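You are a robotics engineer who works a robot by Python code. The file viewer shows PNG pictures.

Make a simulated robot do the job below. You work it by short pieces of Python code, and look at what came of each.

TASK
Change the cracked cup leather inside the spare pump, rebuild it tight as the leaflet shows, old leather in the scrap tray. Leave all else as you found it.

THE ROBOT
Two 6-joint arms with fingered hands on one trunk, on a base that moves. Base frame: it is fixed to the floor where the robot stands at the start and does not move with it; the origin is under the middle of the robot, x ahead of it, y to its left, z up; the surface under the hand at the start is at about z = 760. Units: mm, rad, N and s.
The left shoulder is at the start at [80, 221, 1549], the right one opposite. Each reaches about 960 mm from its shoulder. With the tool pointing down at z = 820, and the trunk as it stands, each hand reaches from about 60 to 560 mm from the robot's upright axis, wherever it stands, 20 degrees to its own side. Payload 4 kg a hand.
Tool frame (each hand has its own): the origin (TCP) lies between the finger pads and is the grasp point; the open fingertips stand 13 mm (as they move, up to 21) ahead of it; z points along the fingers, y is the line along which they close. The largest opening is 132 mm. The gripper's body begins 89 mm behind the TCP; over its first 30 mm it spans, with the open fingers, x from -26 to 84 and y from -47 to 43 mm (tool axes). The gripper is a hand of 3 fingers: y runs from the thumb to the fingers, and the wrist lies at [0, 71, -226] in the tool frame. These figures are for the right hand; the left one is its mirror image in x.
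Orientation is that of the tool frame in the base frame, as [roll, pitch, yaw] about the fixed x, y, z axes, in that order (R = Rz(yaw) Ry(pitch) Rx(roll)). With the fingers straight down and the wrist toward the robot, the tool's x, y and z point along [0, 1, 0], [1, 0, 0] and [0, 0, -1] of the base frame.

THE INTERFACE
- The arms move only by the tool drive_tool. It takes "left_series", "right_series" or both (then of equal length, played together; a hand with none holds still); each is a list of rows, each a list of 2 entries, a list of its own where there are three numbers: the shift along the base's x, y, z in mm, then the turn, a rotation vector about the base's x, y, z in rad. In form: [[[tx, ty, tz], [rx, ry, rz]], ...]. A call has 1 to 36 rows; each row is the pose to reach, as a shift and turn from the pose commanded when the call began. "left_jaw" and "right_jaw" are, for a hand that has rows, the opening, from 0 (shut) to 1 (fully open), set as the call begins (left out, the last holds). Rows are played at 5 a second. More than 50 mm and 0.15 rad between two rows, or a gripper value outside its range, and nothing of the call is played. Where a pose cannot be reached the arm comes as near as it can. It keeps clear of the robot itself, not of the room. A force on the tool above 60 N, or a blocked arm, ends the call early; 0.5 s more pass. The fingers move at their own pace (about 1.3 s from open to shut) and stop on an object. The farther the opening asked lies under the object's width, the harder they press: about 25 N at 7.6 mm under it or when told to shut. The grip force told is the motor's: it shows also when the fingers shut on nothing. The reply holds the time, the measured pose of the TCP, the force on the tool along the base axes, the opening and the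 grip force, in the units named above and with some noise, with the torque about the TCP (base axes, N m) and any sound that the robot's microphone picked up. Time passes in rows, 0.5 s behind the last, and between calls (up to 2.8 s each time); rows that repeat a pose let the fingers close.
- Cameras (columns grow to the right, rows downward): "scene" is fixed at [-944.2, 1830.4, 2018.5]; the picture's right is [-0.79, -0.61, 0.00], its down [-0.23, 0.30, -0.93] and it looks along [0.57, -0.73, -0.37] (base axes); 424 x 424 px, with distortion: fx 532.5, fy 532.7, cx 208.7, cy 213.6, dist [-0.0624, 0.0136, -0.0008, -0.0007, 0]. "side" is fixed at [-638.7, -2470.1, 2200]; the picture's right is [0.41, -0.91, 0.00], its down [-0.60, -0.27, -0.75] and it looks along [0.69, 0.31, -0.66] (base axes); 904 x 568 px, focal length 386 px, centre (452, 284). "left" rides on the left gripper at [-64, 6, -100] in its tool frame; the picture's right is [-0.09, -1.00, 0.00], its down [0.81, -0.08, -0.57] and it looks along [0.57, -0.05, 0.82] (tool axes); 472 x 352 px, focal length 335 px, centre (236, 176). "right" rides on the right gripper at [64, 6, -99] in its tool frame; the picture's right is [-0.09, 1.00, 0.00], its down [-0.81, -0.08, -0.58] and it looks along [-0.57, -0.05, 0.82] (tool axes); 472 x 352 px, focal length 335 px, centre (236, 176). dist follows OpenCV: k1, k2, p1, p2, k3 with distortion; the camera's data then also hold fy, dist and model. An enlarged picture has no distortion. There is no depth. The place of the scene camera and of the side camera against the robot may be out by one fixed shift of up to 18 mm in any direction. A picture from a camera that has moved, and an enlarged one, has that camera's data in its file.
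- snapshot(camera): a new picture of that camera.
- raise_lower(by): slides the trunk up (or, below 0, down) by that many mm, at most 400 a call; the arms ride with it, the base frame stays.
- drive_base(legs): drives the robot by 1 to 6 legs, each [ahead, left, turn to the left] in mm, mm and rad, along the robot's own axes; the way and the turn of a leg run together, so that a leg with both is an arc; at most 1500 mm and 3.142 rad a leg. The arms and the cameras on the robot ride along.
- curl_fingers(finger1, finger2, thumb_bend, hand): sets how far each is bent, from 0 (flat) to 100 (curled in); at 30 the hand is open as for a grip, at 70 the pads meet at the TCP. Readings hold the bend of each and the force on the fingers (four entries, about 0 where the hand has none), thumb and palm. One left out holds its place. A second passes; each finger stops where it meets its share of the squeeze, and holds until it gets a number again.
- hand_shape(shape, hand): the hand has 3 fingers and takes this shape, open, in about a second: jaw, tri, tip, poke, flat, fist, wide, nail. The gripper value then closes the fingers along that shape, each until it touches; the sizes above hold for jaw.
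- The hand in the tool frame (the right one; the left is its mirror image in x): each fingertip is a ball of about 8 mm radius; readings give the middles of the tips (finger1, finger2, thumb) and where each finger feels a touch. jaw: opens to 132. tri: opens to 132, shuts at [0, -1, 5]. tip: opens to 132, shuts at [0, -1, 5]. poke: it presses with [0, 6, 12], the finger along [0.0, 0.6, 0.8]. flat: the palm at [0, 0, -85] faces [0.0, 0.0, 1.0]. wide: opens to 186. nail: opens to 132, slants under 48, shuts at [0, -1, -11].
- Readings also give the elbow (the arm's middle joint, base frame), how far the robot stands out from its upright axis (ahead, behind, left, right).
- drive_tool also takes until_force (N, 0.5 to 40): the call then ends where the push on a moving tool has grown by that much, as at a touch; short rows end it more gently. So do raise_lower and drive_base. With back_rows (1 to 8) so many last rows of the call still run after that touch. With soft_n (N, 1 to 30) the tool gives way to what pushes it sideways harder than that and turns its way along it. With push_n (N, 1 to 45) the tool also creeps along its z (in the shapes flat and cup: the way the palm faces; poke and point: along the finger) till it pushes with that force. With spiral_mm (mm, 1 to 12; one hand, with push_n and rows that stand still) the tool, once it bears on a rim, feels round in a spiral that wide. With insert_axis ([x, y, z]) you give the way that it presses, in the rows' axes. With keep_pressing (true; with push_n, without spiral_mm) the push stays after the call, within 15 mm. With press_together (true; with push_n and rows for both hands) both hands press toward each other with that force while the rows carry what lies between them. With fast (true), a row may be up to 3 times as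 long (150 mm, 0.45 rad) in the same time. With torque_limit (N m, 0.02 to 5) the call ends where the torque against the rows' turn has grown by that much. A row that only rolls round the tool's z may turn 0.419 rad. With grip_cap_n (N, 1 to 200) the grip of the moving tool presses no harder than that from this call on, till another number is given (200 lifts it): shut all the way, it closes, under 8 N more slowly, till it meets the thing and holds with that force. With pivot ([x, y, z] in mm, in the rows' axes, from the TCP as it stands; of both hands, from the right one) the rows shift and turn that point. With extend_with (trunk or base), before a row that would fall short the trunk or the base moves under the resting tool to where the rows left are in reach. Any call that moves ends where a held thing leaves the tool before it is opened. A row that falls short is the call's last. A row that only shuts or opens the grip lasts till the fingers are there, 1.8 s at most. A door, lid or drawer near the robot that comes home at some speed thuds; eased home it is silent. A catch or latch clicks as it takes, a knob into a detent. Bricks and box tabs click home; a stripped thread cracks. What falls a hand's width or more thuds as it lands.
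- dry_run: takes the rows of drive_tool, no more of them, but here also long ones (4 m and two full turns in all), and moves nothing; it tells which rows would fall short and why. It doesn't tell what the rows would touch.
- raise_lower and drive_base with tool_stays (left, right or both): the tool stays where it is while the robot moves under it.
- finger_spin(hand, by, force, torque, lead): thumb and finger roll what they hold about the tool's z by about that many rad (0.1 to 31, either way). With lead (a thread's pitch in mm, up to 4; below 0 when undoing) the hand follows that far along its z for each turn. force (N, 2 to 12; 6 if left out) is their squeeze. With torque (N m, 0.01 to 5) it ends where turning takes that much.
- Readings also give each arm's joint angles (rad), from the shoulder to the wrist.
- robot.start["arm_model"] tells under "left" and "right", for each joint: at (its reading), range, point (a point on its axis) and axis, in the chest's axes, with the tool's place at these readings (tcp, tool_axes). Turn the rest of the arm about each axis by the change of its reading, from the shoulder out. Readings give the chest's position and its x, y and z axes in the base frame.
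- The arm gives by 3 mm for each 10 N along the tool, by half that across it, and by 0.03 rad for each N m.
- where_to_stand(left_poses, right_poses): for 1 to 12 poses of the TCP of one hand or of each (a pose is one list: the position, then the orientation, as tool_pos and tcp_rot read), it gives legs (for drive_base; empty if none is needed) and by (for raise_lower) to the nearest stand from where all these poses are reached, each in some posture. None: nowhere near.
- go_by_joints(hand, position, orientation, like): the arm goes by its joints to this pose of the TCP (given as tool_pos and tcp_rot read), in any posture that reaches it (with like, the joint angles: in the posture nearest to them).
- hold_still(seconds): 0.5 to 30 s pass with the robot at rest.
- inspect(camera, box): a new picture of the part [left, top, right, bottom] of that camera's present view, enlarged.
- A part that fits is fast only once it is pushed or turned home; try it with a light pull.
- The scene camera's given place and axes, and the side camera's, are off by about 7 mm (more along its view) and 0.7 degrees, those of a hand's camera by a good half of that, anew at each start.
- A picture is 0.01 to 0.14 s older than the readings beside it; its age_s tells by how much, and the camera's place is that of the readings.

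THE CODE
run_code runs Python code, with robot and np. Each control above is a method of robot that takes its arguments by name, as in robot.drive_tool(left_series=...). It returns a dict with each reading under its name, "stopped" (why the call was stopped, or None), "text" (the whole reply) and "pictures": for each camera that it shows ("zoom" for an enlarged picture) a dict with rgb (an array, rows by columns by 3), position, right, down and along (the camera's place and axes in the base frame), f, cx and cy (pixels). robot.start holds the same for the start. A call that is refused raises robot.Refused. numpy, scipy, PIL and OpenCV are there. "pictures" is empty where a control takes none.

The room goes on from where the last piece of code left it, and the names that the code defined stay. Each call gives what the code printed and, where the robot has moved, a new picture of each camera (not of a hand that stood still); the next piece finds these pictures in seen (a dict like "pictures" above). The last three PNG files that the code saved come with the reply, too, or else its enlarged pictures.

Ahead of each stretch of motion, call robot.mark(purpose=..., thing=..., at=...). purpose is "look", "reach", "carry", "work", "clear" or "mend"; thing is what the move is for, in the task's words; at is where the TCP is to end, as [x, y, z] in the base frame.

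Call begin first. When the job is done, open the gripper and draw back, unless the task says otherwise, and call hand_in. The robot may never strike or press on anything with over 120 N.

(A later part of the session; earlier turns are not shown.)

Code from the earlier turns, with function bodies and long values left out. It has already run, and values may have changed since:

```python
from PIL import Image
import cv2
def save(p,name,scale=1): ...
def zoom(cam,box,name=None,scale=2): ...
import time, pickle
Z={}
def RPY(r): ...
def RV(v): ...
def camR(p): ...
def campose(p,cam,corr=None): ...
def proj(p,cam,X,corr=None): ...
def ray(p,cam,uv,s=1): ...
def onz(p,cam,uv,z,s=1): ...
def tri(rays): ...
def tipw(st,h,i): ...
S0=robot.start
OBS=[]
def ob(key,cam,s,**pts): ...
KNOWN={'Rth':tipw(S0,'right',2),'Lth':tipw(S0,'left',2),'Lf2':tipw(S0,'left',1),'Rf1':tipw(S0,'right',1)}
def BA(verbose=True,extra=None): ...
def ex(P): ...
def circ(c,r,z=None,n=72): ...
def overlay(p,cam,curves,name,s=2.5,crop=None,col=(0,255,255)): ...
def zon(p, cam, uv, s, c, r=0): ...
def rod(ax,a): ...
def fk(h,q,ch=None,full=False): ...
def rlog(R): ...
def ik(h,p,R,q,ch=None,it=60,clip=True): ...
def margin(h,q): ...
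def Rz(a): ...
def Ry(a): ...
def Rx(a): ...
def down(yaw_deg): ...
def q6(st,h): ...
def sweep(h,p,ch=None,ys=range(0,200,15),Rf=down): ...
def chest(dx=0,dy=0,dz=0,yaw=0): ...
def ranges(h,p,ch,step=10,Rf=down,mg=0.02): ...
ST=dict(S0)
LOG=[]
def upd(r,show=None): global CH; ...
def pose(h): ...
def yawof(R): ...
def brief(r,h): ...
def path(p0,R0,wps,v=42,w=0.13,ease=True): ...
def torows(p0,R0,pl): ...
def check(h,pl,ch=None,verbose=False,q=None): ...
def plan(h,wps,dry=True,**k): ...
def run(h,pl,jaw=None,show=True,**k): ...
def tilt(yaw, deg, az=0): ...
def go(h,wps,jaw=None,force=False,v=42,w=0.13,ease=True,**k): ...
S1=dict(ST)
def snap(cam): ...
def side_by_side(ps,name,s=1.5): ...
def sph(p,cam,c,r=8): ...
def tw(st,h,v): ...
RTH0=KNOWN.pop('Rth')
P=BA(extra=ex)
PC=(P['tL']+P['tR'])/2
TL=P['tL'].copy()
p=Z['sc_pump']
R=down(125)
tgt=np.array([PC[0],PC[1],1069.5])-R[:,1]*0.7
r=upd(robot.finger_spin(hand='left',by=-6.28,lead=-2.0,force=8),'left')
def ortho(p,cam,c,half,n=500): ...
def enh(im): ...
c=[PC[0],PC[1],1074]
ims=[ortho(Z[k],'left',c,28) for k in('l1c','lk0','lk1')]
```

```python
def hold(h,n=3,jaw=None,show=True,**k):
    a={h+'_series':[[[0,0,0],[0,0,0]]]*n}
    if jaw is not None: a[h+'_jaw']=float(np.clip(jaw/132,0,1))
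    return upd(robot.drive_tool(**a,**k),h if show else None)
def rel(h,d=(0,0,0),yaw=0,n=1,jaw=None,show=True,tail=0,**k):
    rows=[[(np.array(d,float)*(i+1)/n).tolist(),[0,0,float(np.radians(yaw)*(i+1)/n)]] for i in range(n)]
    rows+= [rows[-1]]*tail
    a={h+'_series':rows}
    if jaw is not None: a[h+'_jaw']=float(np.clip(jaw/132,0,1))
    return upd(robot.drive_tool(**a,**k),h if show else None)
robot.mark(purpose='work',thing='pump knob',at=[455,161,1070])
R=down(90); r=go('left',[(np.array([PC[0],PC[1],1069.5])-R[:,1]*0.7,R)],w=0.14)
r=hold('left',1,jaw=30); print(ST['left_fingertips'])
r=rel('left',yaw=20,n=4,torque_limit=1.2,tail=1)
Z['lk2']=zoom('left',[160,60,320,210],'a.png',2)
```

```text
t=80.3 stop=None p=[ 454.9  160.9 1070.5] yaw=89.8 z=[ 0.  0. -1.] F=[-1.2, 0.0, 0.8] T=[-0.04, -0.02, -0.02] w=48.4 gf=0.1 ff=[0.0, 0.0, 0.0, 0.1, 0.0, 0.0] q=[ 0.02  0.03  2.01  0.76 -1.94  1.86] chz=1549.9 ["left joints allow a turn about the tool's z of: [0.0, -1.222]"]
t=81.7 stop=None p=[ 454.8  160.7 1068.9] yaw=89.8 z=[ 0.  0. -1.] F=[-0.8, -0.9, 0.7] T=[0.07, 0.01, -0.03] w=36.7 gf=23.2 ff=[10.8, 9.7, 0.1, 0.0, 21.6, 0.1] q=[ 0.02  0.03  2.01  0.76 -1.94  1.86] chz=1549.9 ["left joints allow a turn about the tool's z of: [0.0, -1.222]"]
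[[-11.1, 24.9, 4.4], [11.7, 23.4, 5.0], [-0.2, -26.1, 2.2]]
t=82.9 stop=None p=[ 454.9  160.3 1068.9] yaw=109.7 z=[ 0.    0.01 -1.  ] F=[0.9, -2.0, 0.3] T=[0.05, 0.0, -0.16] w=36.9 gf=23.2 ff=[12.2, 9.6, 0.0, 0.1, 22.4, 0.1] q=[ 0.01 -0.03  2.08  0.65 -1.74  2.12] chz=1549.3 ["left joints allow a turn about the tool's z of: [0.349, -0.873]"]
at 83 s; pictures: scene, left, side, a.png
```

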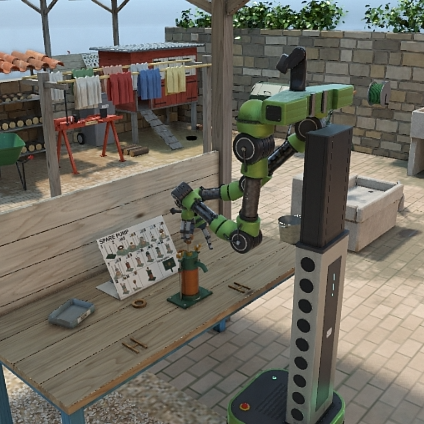

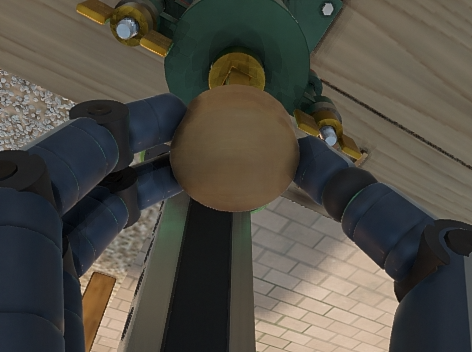

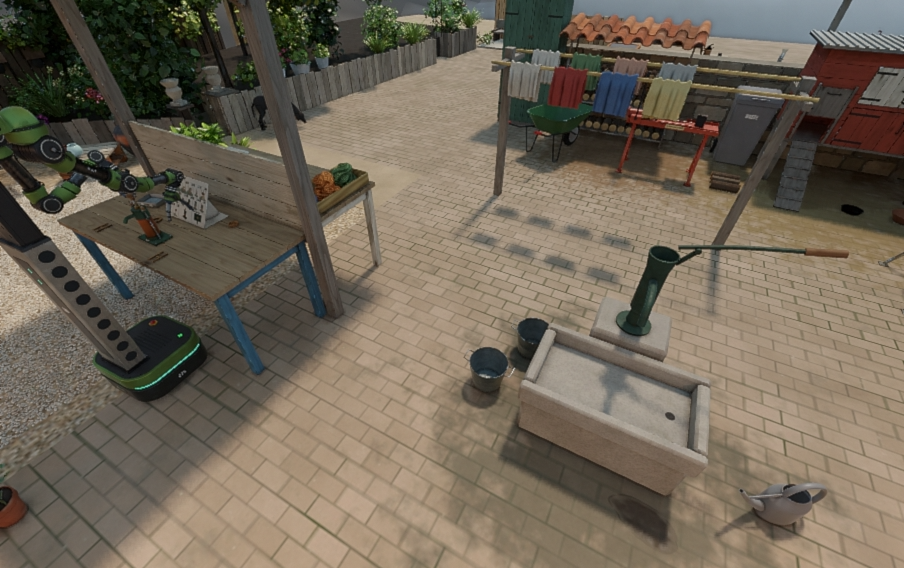

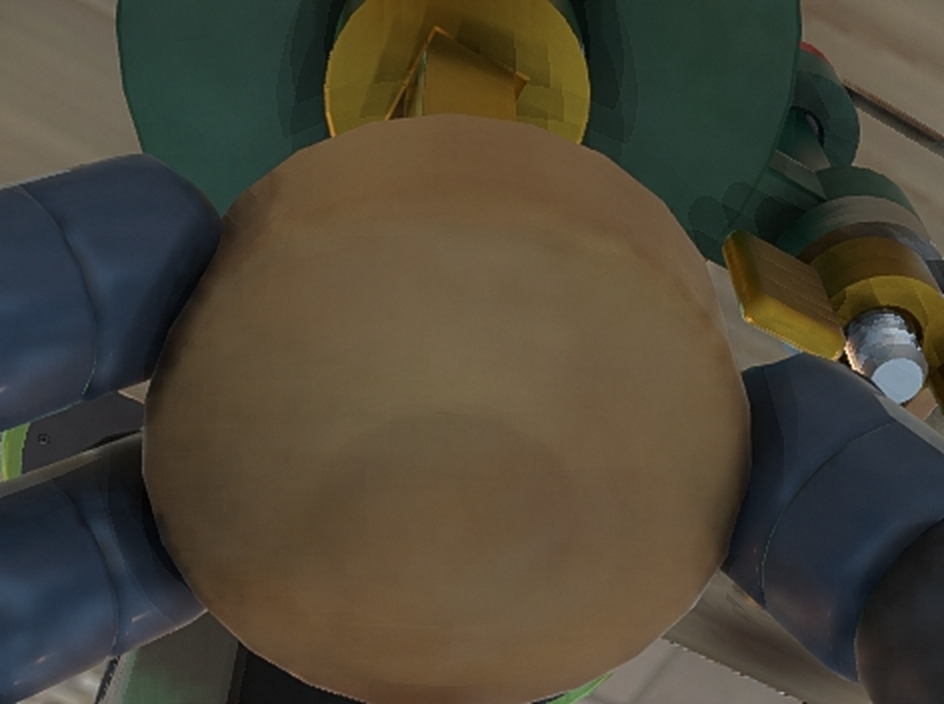

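```python
r=rel('left',d=(0,0,0.3),yaw=49,n=5,torque_limit=1.2,tail=1)
Z['lk3']=zoom('left',[160,60,320,210],'a.png',2); Z['k2']=zoom('scene',[170,225,210,265])
side_by_side([Z['k0'],Z['k2']],'b.png',1.8)
c=[PC[0],PC[1],1074]
ims=[ortho(Z[k],'left',c,28) for k in('lk1','lk2','lk3')]
Image.fromarray(np.vstack([np.hstack(ims),np.hstack([np.dstack([enh(i)]*3) for i in ims])])).save('c.png')
```

```text
t=84.4 stop=None p=[ 455.9  159.2 1069.6] yaw=158.9 z=[-0.  0. -1.] F=[0.4, -3.0, 1.3] T=[0.01, 0.07, -0.04] w=36.8 gf=22.5 ff=[11.3, 11.0, 0.0, 0.0, 21.8, 0.0] q=[-0.12 -0.13  2.18  0.16 -1.37  2.92] chz=1548.6 ["left joints allow a turn about the tool's z of: [1.222, 0.0]"]
at 84 s; pictures: scene, left, side, a.png, b.png, c.png
```

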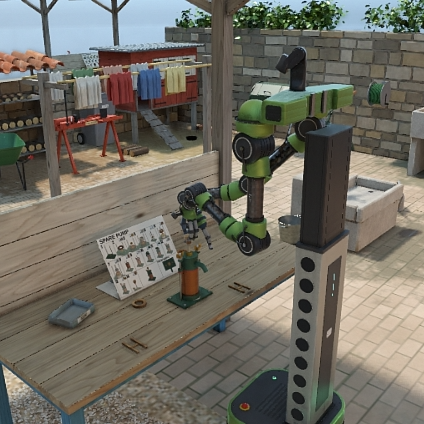

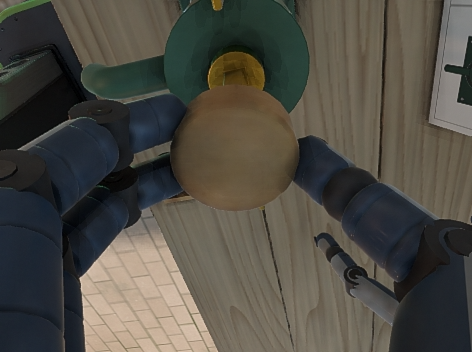

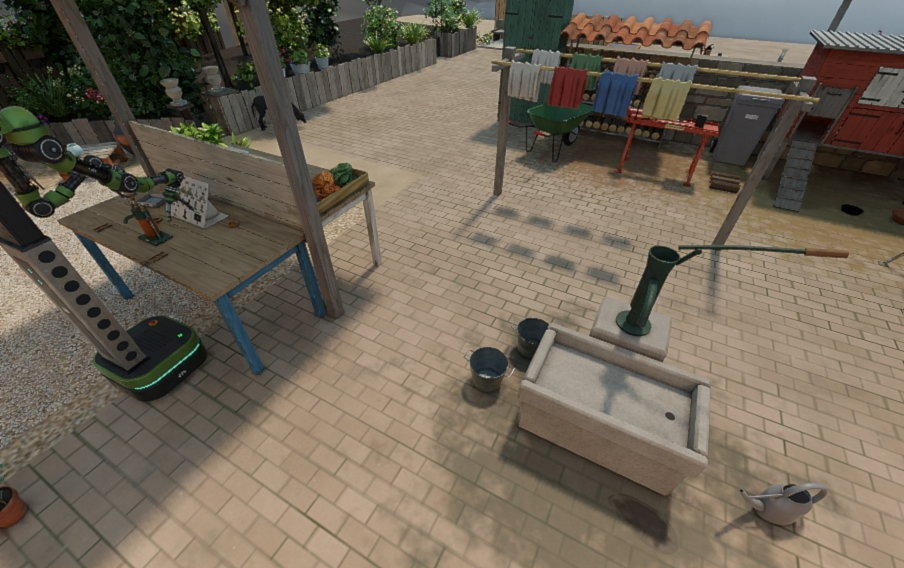

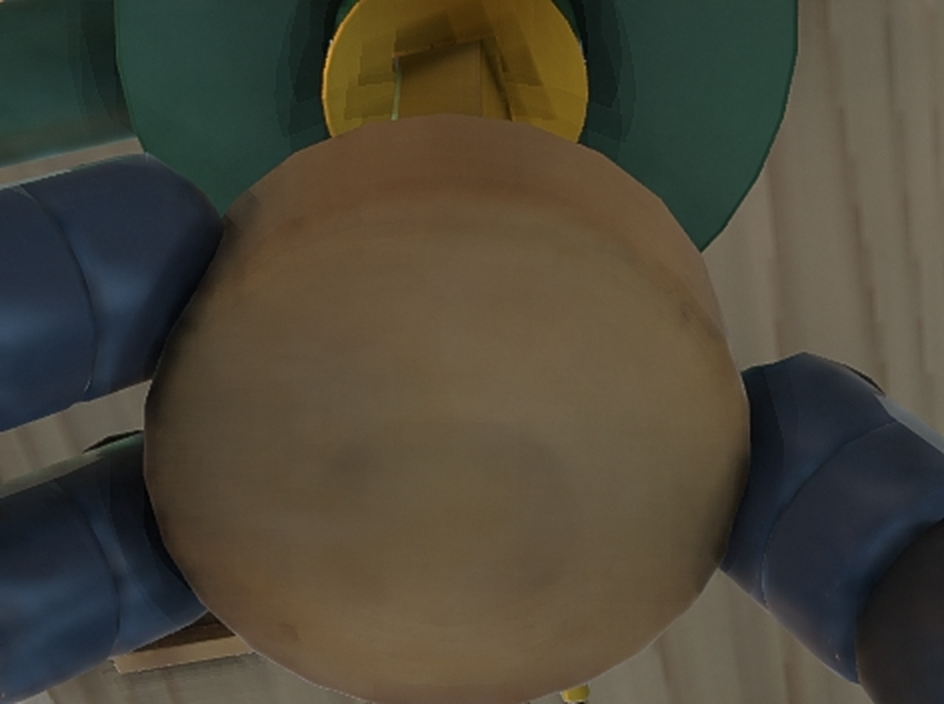

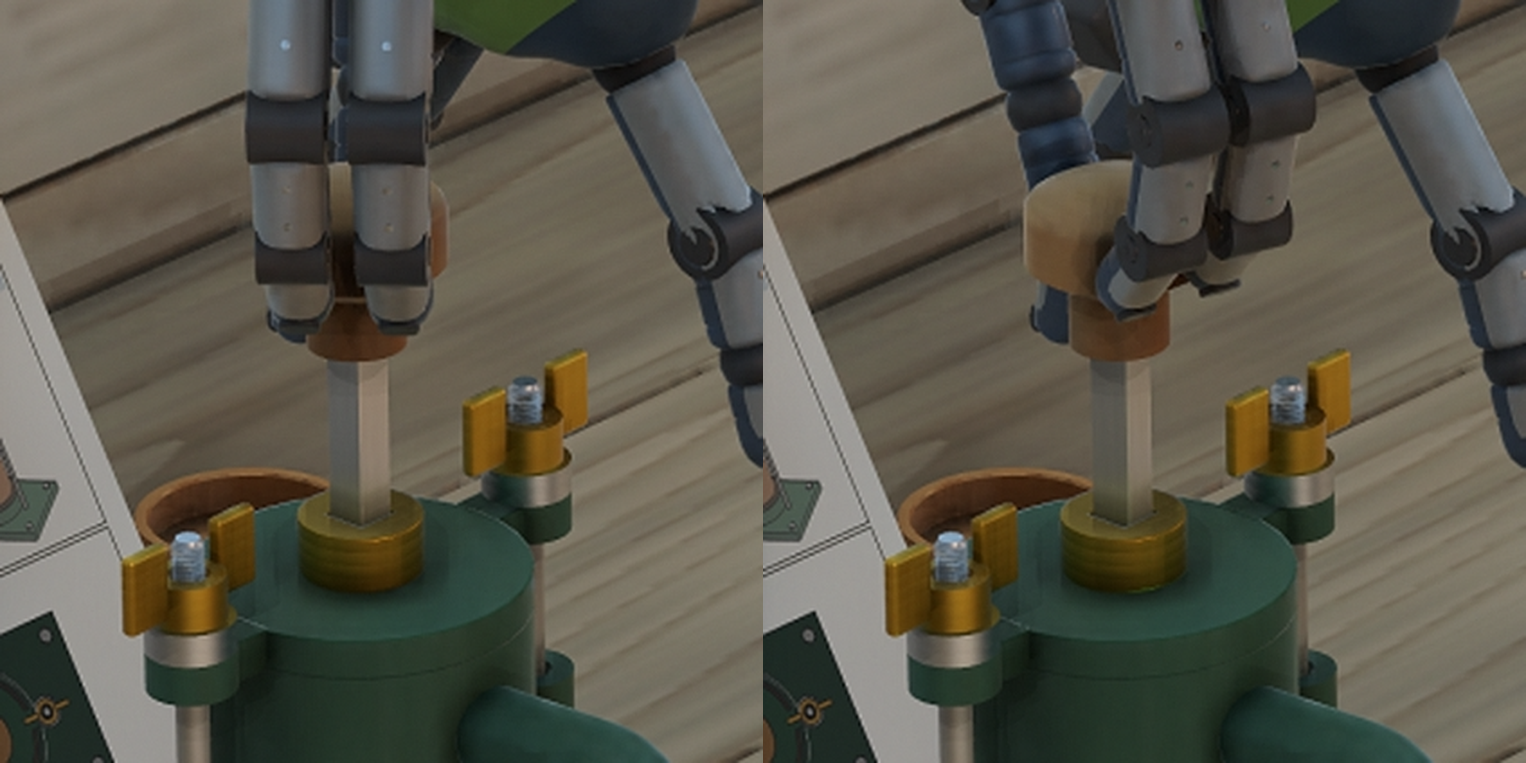

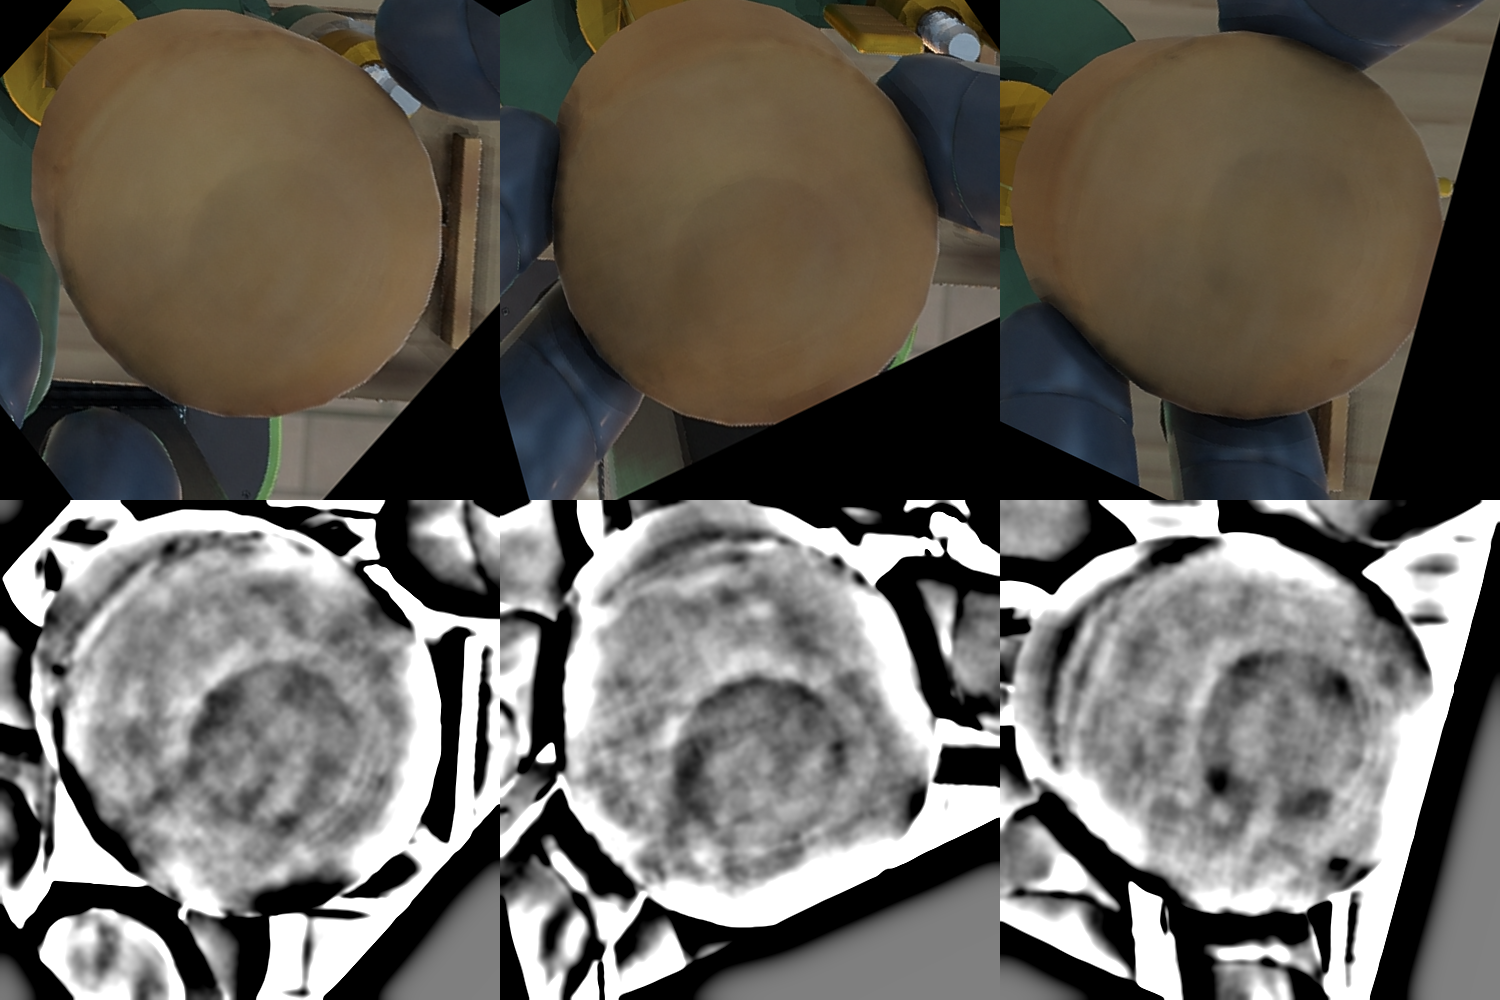

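```python
def ease(n): 
    t=np.arange(1,n+1)/n; return 0.5*t+0.5*(3*t*t-2*t**3)
def turn_to(h,p,yaw,jaw=None,lead_in=1,n=None,show=False,R1=None,**k):
    p0,R0=pose(h); R1=down(yaw) if R1 is None else R1; rv=rlog(R1@R0.T); n=n or max(2,int(np.ceil(np.linalg.norm(rv)/0.27)))
    rows=[[[0,0,0],[0,0,0]]]*lead_in+[[((np.array(p)-p0)*e).round(2).tolist(),(rv*e).round(5).tolist()] for e in ease(n)]
    a={h+'_series':rows}
    if jaw is not None: a[h+'_jaw']=float(np.clip(jaw/132,0,1))
    return upd(robot.drive_tool(**a,**k),h if show else None)
def turn_by(h,deg,dz=0,jaw=None,lead_in=1,n=None,show=True,dxy=(0,0),**k):
    n=n or max(2,int(np.ceil(abs(np.radians(deg))/0.27)))
    rows=[[[0,0,0],[0,0,0]]]*lead_in+[[[dxy[0]*e,dxy[1]*e,dz*e],[0,0,float(np.radians(deg)*e)]] for e in ease(n)]
    a={h+'_series':rows}
    if jaw is not None: a[h+'_jaw']=float(np.clip(jaw/132,0,1))
    return upd(robot.drive_tool(**a,**k),h if show else None)
def edge_rows(z,u0,u1,v0,v1):
    a=np.asarray(z['rgb']).astype(float)[v0:v1,u0:u1].mean(1); g=np.linalg.norm(np.diff(a,axis=0),axis=1); i=int(np.argmax(g)); lo,hi=max(0,i-2),min(len(g),i+3)
    return v0+1+(np.arange(lo,hi)*g[lo:hi]).sum()/g[lo:hi].sum()
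def neck_z(z):
    v=edge_rows(z,193,205,160,215); return zon(z,'scene',(199,v),1,PC,12)[0]
print([round(neck_z(Z[k]),2) for k in('k0','k1','k2')])
KT=69; KZ=1069.5
def knob_stroke(dz=0.3):
    global KT,KZ
    R=down(90); turn_to('left',np.array([PC[0],PC[1],KZ])-R[:,1]*0.7,90,jaw=50)
    turn_by('left',69,dz,jaw=31); KT+=69; KZ+=dz
    z=zoom('scene',[170,225,210,265]); print('turned',KT,'neck',round(neck_z(z),2)); return z
for i in range(4): z=knob_stroke()
side_by_side([Z['k0'],z],'b.png',1.8)
```

```text
[np.float64(1037.03), np.float64(1037.0), np.float64(1036.97)]
t=89.2 stop=None p=[ 454.5  158.9 1070.4] yaw=159.0 z=[ 0.  0. -1.] F=[1.2, -5.2, 0.8] T=[0.0, -0.03, -0.04] w=36.4 gf=18.2 ff=[8.4, 8.1, 0.0, 0.1, 18.8, 0.0] q=[-0.12 -0.14  2.19  0.16 -1.36  2.92] chz=1548.3 ["left joints allow a turn about the tool's z of: [1.222, 0.0]"]
turned 138 neck 1037.26
t=95.2 stop=None p=[ 453.5  159.5 1069.5] yaw=158.4 z=[-0. -0. -1.] F=[0.6, -8.0, 0.3] T=[-0.02, -0.01, -0.08] w=36.4 gf=18.1 ff=[8.7, 7.7, 0.1, 0.1, 19.6, 0.0] q=[-0.11 -0.14  2.19  0.18 -1.37  2.9 ] chz=1549.8 ["left joints allow a turn about the tool's z of: [1.222, 0.0]"]
turned 207 neck 1037.56
t=101.6 stop=None p=[ 455.8  162.1 1070.1] yaw=159.4 z=[ 0.    0.01 -1.  ] F=[1.7, -3.0, 0.0] T=[0.02, 0.04, -0.03] w=37.0 gf=19.6 ff=[9.1, 8.5, 0.1, 0.1, 18.4, 0.0] q=[-0.12 -0.14  2.19  0.15 -1.37  2.92] chz=1549.8 ["left joints allow a turn about the tool's z of: [1.222, 0.0]"]
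turned 276 neck 1051.33
t=106.5 stop=None p=[ 455.4  158.  1070.6] yaw=159.3 z=[ 0.01 -0.   -1.  ] F=[2.4, -4.7, 0.8] T=[-0.01, 0.02, -0.05] w=36.8 gf=19.7 ff=[8.9, 8.4, 0.1, 0.0, 19.6, 0.1] q=[-0.12 -0.14  2.19  0.16 -1.36  2.92] chz=1549.5 ["left joints allow a turn about the tool's z of: [1.222, 0.0]"]
turned 345 neck 1038.1
at 106 s; pictures: scene, side, b.png
```

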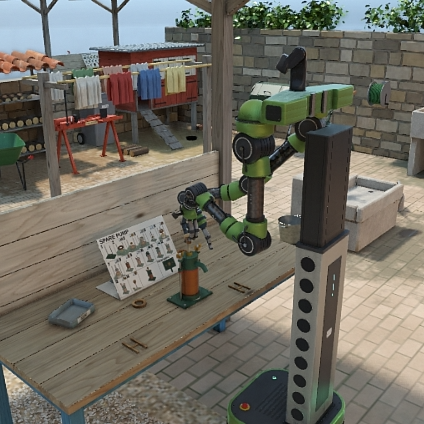

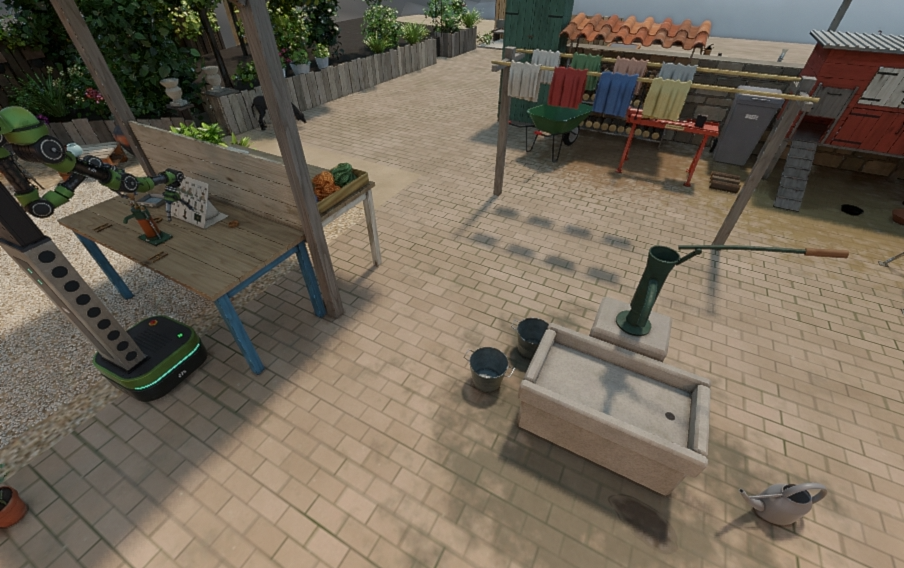

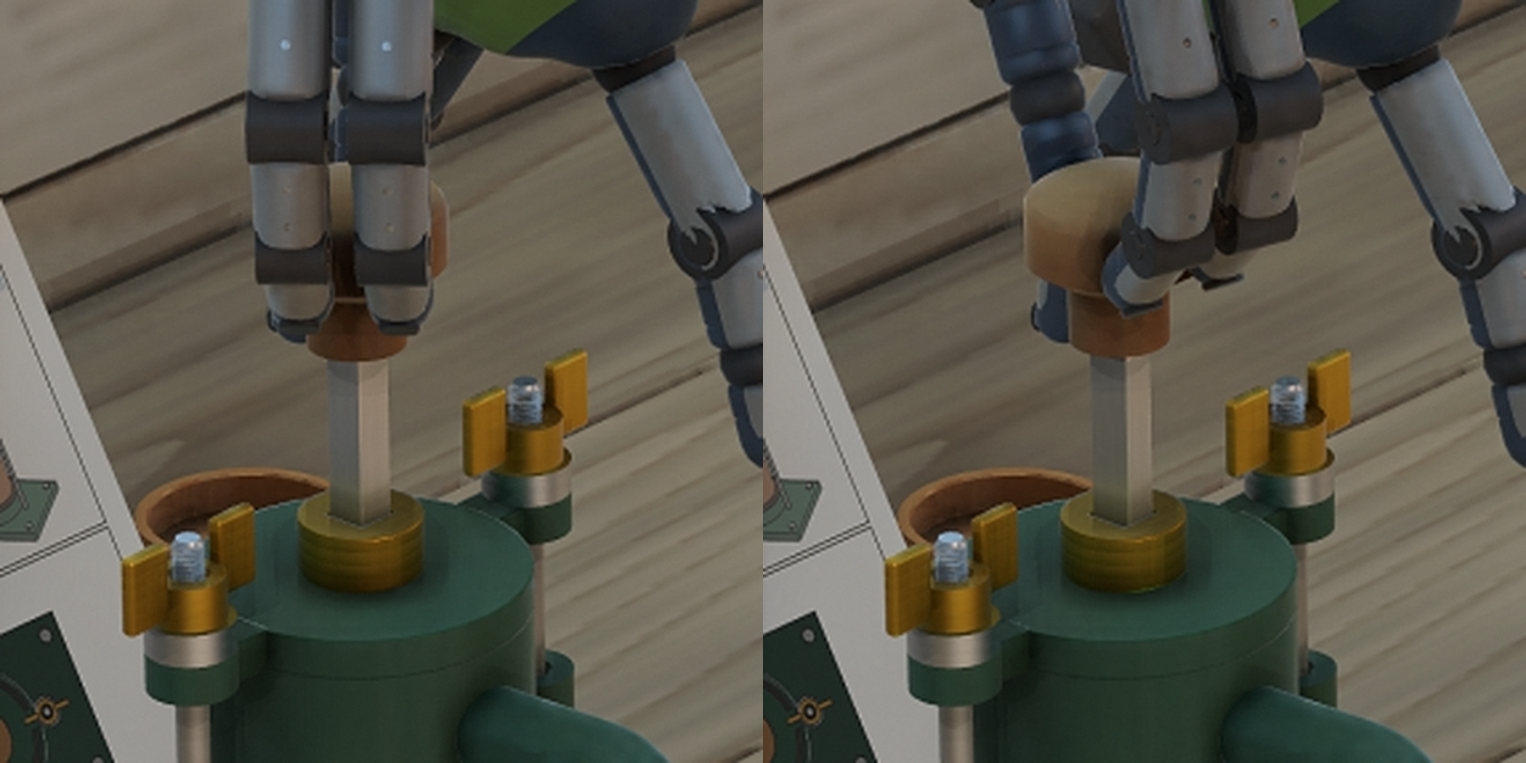

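```python
for l in LOG[-12:]:
    print(l['t'],l['left_tool_pos'],np.round(np.degrees(l['left_tcp_rot']),1),l['left_contact_force'],l['left_grip_width'],l['chest position'],l['robot x, y, heading'],l['right_tool_pos'],fk('left',q6(l,'left'),[np.array(l['chest position']),np.array(l['chest axes']).T])[0])
Z['k3']=zoom('scene',[180,232,198,250],'a.png',2)
Z['k4']=zoom('side',[122,188,146,206],'b.png',1.2)
```

```text
80.3 [454.9, 160.9, 1070.5] [179.9   0.1 179.8] [-1.2, 0.0, 0.8] 48.4 [3.3, 1.2, 1549.9] [-0.5, 2.1, 0.001] [565.1, -44.1, 934.2] [ 450.21  159.71 1072.37]
81.7 [454.8, 160.7, 1068.9] [179.7   0.  179.8] [-0.8, -0.9, 0.7] 36.7 [3.4, 0.9, 1549.9] [-0.5, 2.1, 0.001] [565.2, -44.3, 934.2] [ 450.07  160.06 1071.85]
82.9 [454.9, 160.3, 1068.9] [ 179.6    0.3 -160.3] [0.9, -2.0, 0.3] 36.9 [3.8, 0.5, 1549.3] [-0.5, 2.1, 0.001] [564.5, -45.6, 932.4] [ 450.59  159.73 1070.69]
84.4 [455.9, 159.2, 1069.6] [ 179.8   -0.1 -111.1] [0.4, -3.0, 1.3] 36.8 [4.3, -0.8, 1548.6] [-0.5, 2.1, 0.001] [564.7, -45.4, 932.0] [ 451.66  158.38 1070.46]
86.9 [453.1, 160.0, 1070.4] [-179.6    0.4 -179.7] [-0.5, 1.1, 0.3] 50.9 [4.3, 1.1, 1549.5] [-0.5, 2.1, 0.001] [565.5, -44.0, 933.0] [ 449.83  160.81 1073.21]
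89.2 [454.5, 158.9, 1070.4] [-179.9    0.2 -111. ] [1.2, -5.2, 0.8] 36.4 [3.9, -1.1, 1548.3] [-0.5, 2.1, 0.001] [564.3, -45.9, 932.9] [ 451.24  157.83 1071.44]
92.7 [453.0, 162.0, 1068.9] [-179.8    0.1  179.9] [0.1, -0.5, 0.7] 50.4 [4.3, 0.5, 1549.4] [-0.5, 2.1, 0.001] [564.9, -45.1, 931.5] [ 449.88  161.43 1071.86]
95.2 [453.5, 159.5, 1069.5] [ 180.    -0.3 -111.6] [0.6, -8.0, 0.3] 36.4 [4.2, -1.7, 1549.8] [-0.4, 2.0, 0.001] [566.1, -46.5, 932.7] [ 450.75  158.6  1072.8 ]
99.0 [455.4, 163.4, 1071.5] [-179.8    0.5 -179.5] [-0.8, -0.4, 0.3] 50.3 [4.7, -0.1, 1548.6] [-0.5, 2.1, 0.001] [564.7, -44.7, 933.6] [ 451.91  162.12 1072.18]
101.6 [455.8, 162.1, 1070.1] [ 180.     0.5 -110.6] [1.7, -3.0, 0.0] 37.0 [5.0, -0.2, 1549.8] [-0.5, 2.1, 0.001] [564.8, -45.1, 933.5] [ 452.37  161.05 1073.  ]
104.1 [454.0, 160.3, 1070.7] [-179.7    0.1 -179.8] [0.1, -0.9, -0.1] 51.2 [5.1, 1.2, 1549.6] [-0.5, 2.1, 0.001] [564.9, -44.7, 933.5] [ 450.29  160.02 1072.74]
106.5 [455.4, 158.0, 1070.6] [-179.6   -0.1 -110.7] [2.4, -4.7, 0.8] 36.8 [5.3, -0.2, 1549.5] [-0.5, 2.1, 0.001] [564.8, -43.7, 932.4] [ 452.39  157.8  1073.07]
at 106 s; pictures: a.png, b.png
```

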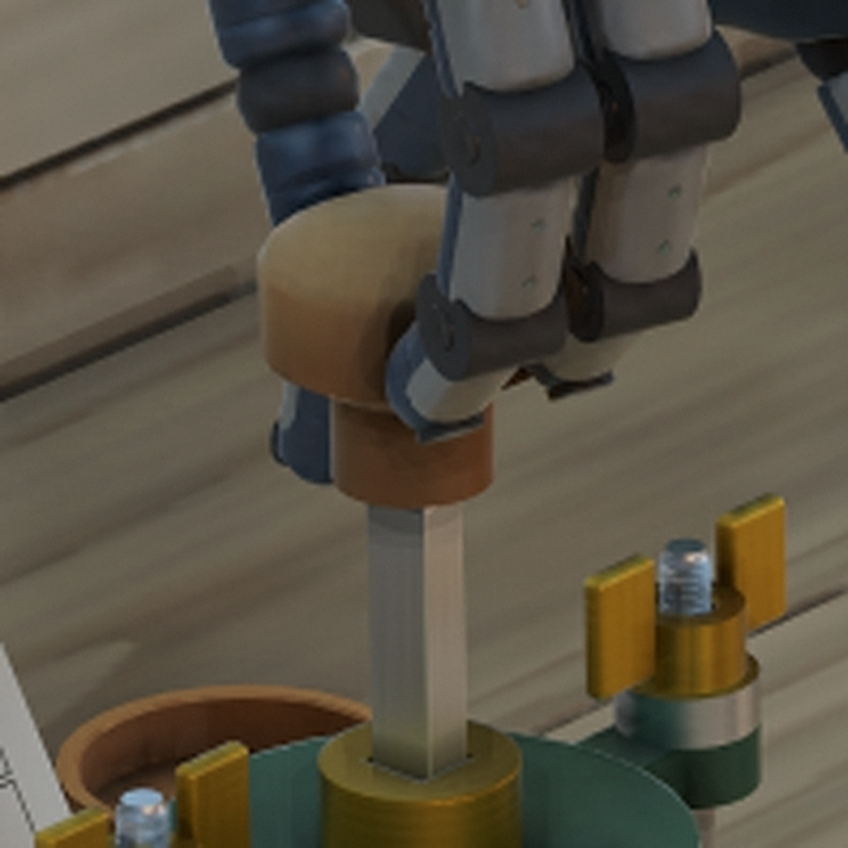

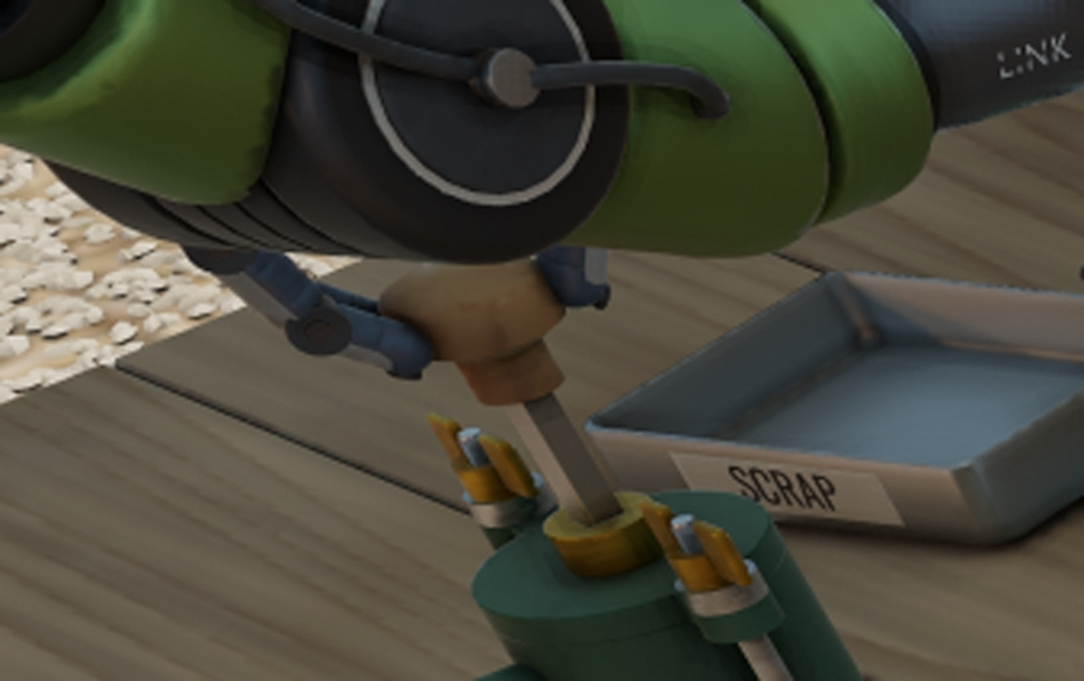

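```python
r=robot.snapshot(camera='left'); print(r.keys(), r['text'])
for i in range(3):
    p=robot.snapshot(camera='left')['pictures']['left']; print(p['position'],p['right'],p['down'],p['along'],p['age_s'])
# camera pose in the tool frame from the start readings
CAMT={}
for h,k in(('left','l0'),('right','r0')):
    Rt=RPY(S0[h+'_tcp_rot']); CAMT[h]=(Rt.T@(Z[k]['position']-np.array(S0[h+'_tool_pos'])),Rt.T@camR(Z[k])); print(CAMT[h])
Rt=RPY(S1['left_tcp_rot']); print(Rt.T@(Z['l1']['position']-np.array(S1['left_tool_pos'])),Rt.T@camR(Z['l1']))
def tool_from_cam(p,h):
    Rt=camR(p)@CAMT[h][1].T; return np.array(p['position'])-Rt@CAMT[h][0],Rt
pp,Rt=tool_from_cam(p,'left'); print(pp,yawof(Rt),Rt[:,2])
print(robot.dry_run(left_series=[[[0,0,0],[0,0,0]]]))
```

```text
dict_keys(['stopped', 'text', 'taken', 'pictures']) taken
[ 472.6  221.3 1169.7] [ 0.96 -0.26  0.01] [-0.22 -0.79  0.58] [-0.15 -0.56 -0.82] 0.031
[ 472.6  221.3 1169.7] [ 0.96 -0.26  0.01] [-0.22 -0.79  0.58] [-0.15 -0.56 -0.82] 0.031
[ 472.6  221.3 1169.7] [ 0.96 -0.26  0.01] [-0.22 -0.79  0.58] [-0.15 -0.56 -0.82] 0.031
(array([-64.79,   5.79, -99.56]), array([[-0.09,  0.81,  0.57],
       [-1.  , -0.08, -0.05],
       [ 0.  , -0.58,  0.82]]))
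(array([ 64.2 ,   5.76, -98.61]), array([[-0.09, -0.81, -0.57],
       [ 1.  , -0.08, -0.05],
       [-0.  , -0.58,  0.82]]))
[-63.89   6.51 -98.64] [[-0.09  0.81  0.57]
 [-1.   -0.08 -0.05]
 [-0.   -0.58  0.82]]
[ 455.77  158.35 1070.21] 159.32393670199468 [ 0.01 -0.   -1.  ]
{'stopped': None, 'text': 'every row is in reach\nleft fingertips at the last pose, as now bent (base frame): [[435.0, 182.0, 1066.0], [428.0, 159.0, 1067.0], [478.0, 152.0, 1068.0]]', 'every row is in reach': '', 'left fingertips at the last pose, as now bent (base frame)': [[435.0, 182.0, 1066.0], [428.0, 159.0, 1067.0], [478.0, 152.0, 1068.0]], 'pictures': {}}
at 106 s; pictures: scene, side
```

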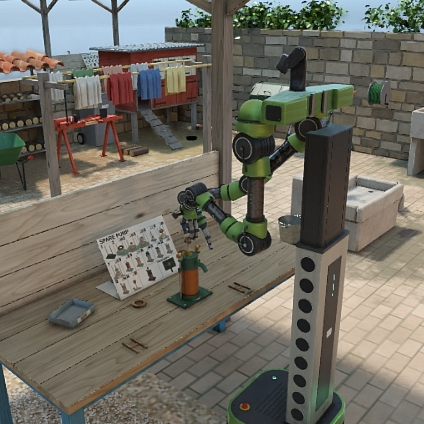

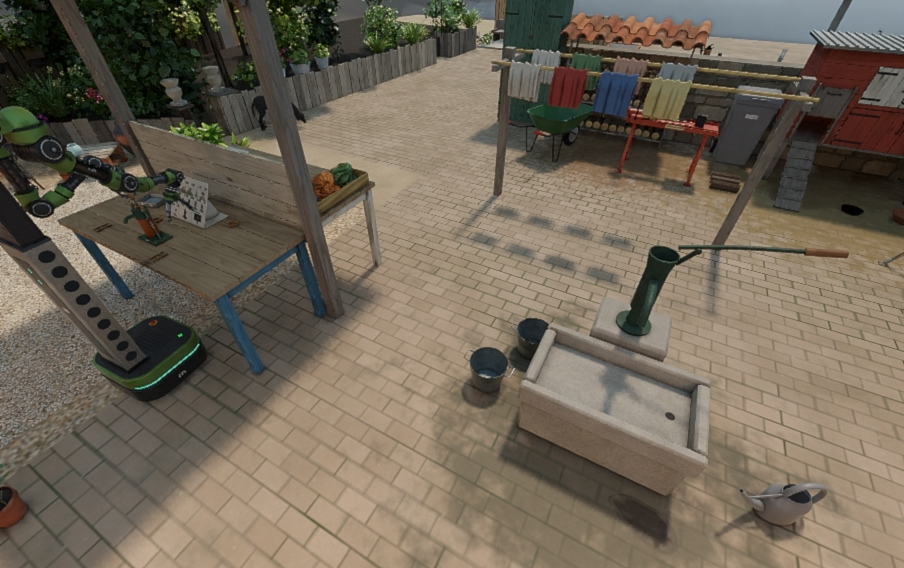

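```python
def cmd_pos(h):
    key=h+' fingertips at the last pose, as now bent (base frame)'; acc=[]
    for rv in ([0,0,0],[0,0,3.1415],[3.1415,0,0],[0,3.1415,0]):
        for f in (0.0,0.25,0.5,0.75):
            t=np.array(robot.dry_run(**{h+'_series':[[[f,f,f],rv]]})[key])-f; acc.append(t.mean(0))
    return np.mean(acc,0)
t0=time.time(); print(cmd_pos('left'),time.time()-t0); print(cmd_pos('right'),pose('right')[0])
```

```text
[ 453.88  161.67 1071.38] 8.919781923294067
[563.87 -45.38 934.25] [564.8 -43.7 932.4]
at 106 s; pictures: scene, side
```

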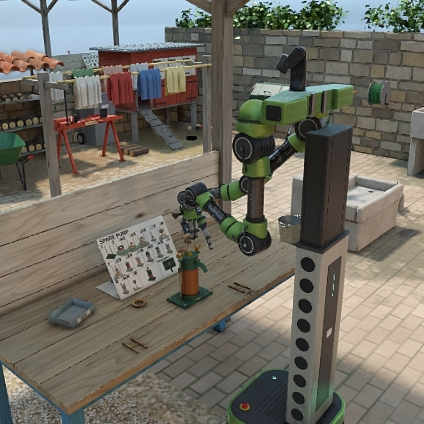

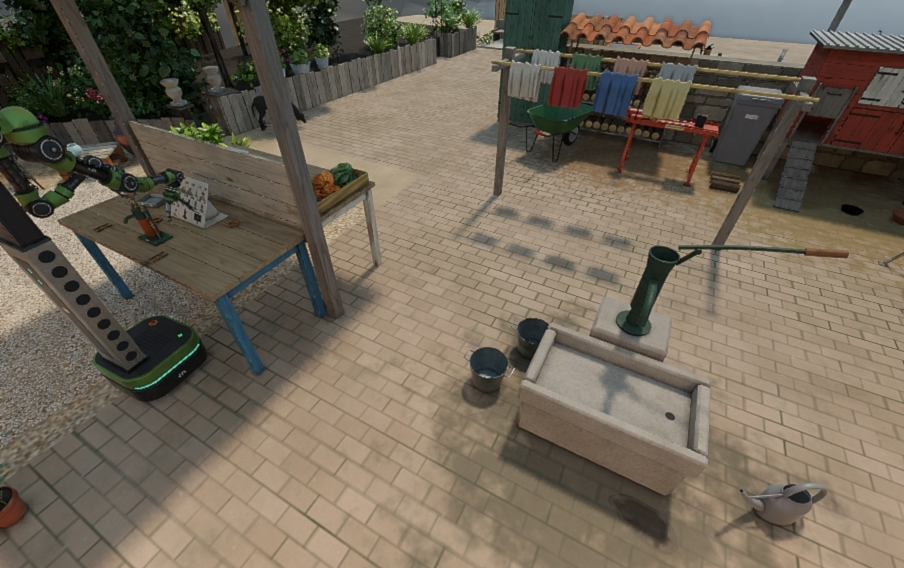

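```python
def ease(n): 
    t=np.arange(1,n+1)/n; return 0.2*t+0.8*(3*t*t-2*t**3)
def neck_z(z,guess):
    v=proj(z,'scene',np.array([PC[0]-0.647*12,PC[1]+0.763*12,guess]))[1]; v=int(v)
    v=edge_rows(z,190,200,v-9,v+9); return zon(z,'scene',(195,v),1,PC,12)[0]
NZ=[1038.1]
def knob_stroke(first=False):
    global KT
    turn_by('left',-69,0,jaw=50,n=6,show=False,dxy=(0,0) if first else (-0.5,1))
    turn_by('left',69,0.29,jaw=33,n=6,dxy=(0.5,-1)); KT+=69
    z=zoom('scene',[170,225,210,265]); NZ.append(neck_z(z,NZ[-1])); print('turned',KT,'neck',round(NZ[-1],2)); return z
for i in range(6):
    z=knob_stroke(i==0)
    if len(NZ)>2 and NZ[-1]-NZ[-3]<0.25: break
side_by_side([Z['k0'],z],'b.png',1.8)
```

```text
t=112.0 stop=None p=[ 455.1  159.4 1071.3] yaw=159.2 z=[-0. -0. -1.] F=[1.4, -2.4, -3.2] T=[-0.01, 0.01, -0.06] w=36.1 gf=9.8 ff=[4.4, 3.7, 0.0, 0.1, 9.3, 0.0] q=[-0.12 -0.13  2.19  0.16 -1.37  2.92] chz=1549.1 ["left joints allow a turn about the tool's z of: [1.222, 0.0]"]
turned 414 neck 1037.79
t=118.1 stop=None p=[ 455.   161.1 1071.6] yaw=159.4 z=[ 0.   -0.01 -1.  ] F=[3.7, -0.8, -0.4] T=[0.01, -0.01, -0.02] w=36.2 gf=9.8 ff=[4.7, 3.8, 0.1, 0.0, 10.4, 0.1] q=[-0.11 -0.14  2.19  0.16 -1.37  2.92] chz=1549.6 ["left joints allow a turn about the tool's z of: [1.222, 0.0]"]
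turned 483 neck 1038.22
at 118 s; pictures: scene, side, b.png
```

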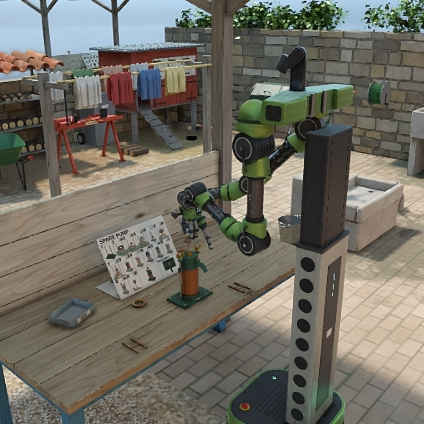

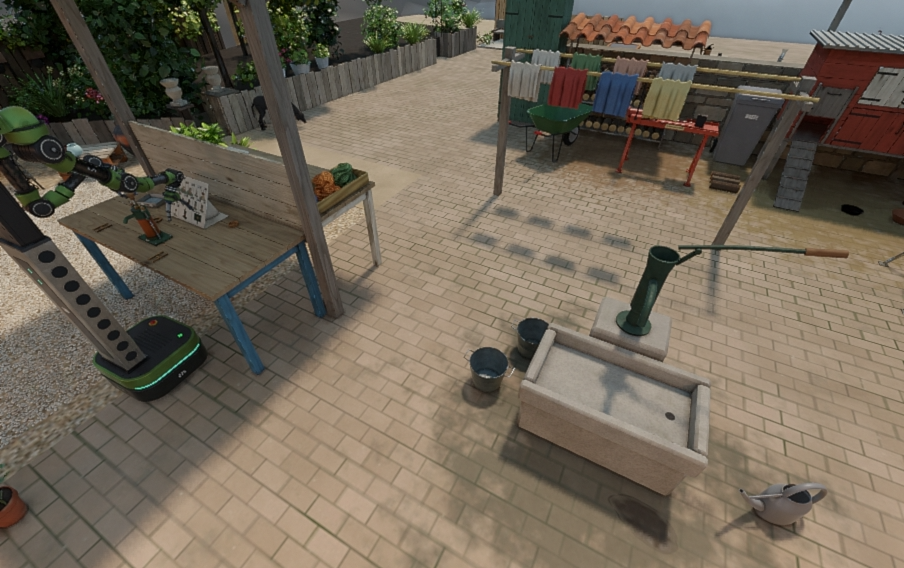

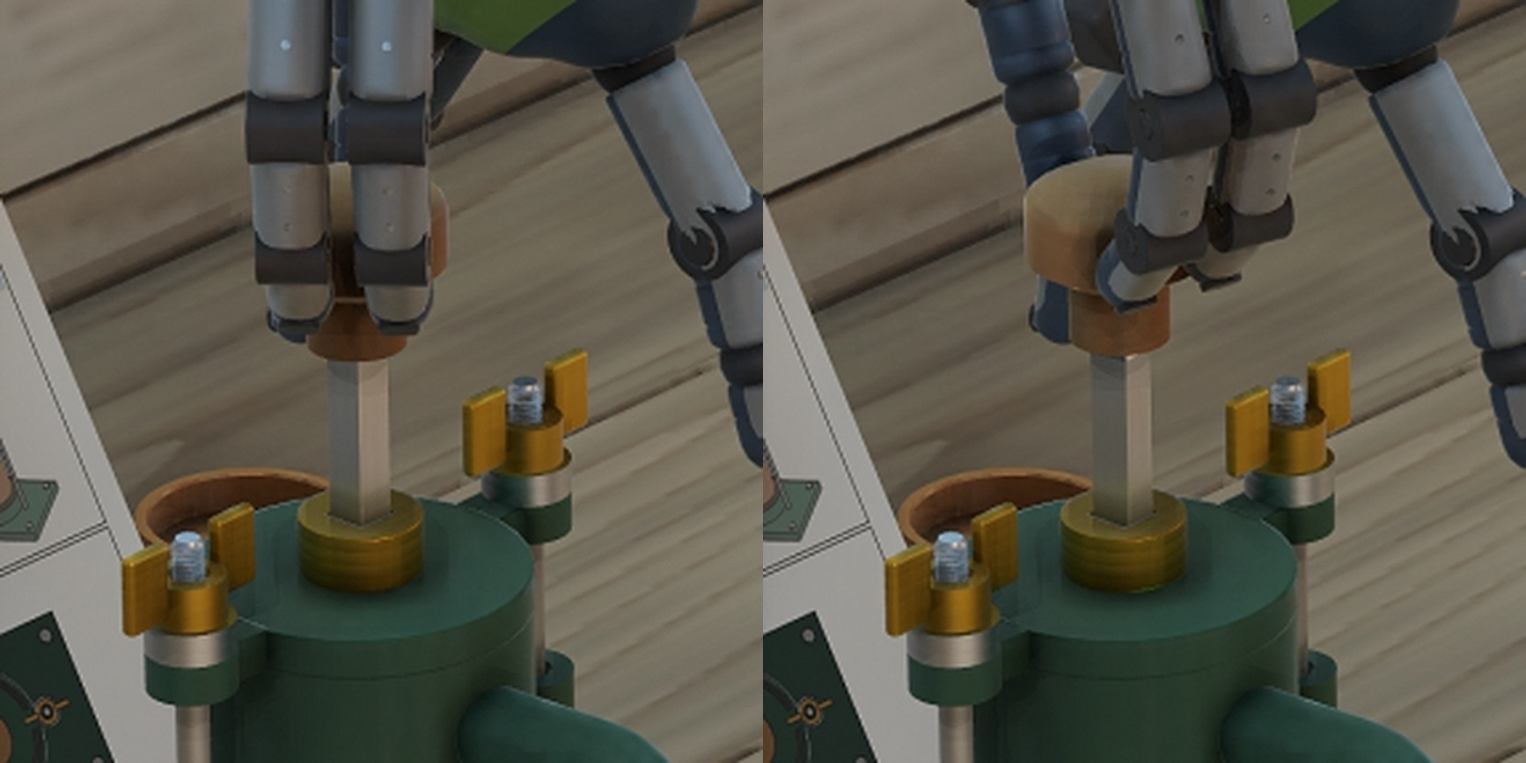

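```python
def shift(z0,z1,box):
    a=cv2.cvtColor(np.asarray(z0['rgb']).astype(np.uint8),cv2.COLOR_RGB2GRAY).astype(np.float32); b=cv2.cvtColor(np.asarray(z1['rgb']).astype(np.uint8),cv2.COLOR_RGB2GRAY).astype(np.float32)
    return a,b
def neck2(z,guess=1038):
    out=[]
    for u in (176,179,182,213,216):
        # near rim of the neck at that column
        cs=circ(PC,12,guess,360); uv=proj(z,'scene',cs); m=uv[:,1]>uv[:,1].mean(); v0=uv[m][np.argmin(np.abs(uv[m][:,0]-u-1.5)),1]
        a=np.asarray(z['rgb']).astype(float)[int(v0)-7:int(v0)+8,u:u+3].mean(1); s=(a[:,0]-a[:,2])/a.sum(1)
        hi,lo=s[:3].mean(),s[-3:].mean(); v=int(v0)-7+np.clip((s-lo)/(hi-lo),0,1).sum()
        out.append(guess-(v-v0)*0.468)
    return np.median(out)
print([round(neck2(Z[k],1037),2) for k in('k1','k2')],neck2(z,1038.5))
Z['k5']=zoom('scene',[182,236,196,250],'a.png',2)
```

```text
[np.float64(1036.87), np.float64(1037.06)] 1038.4478158966242
at 118 s; pictures: a.png
```

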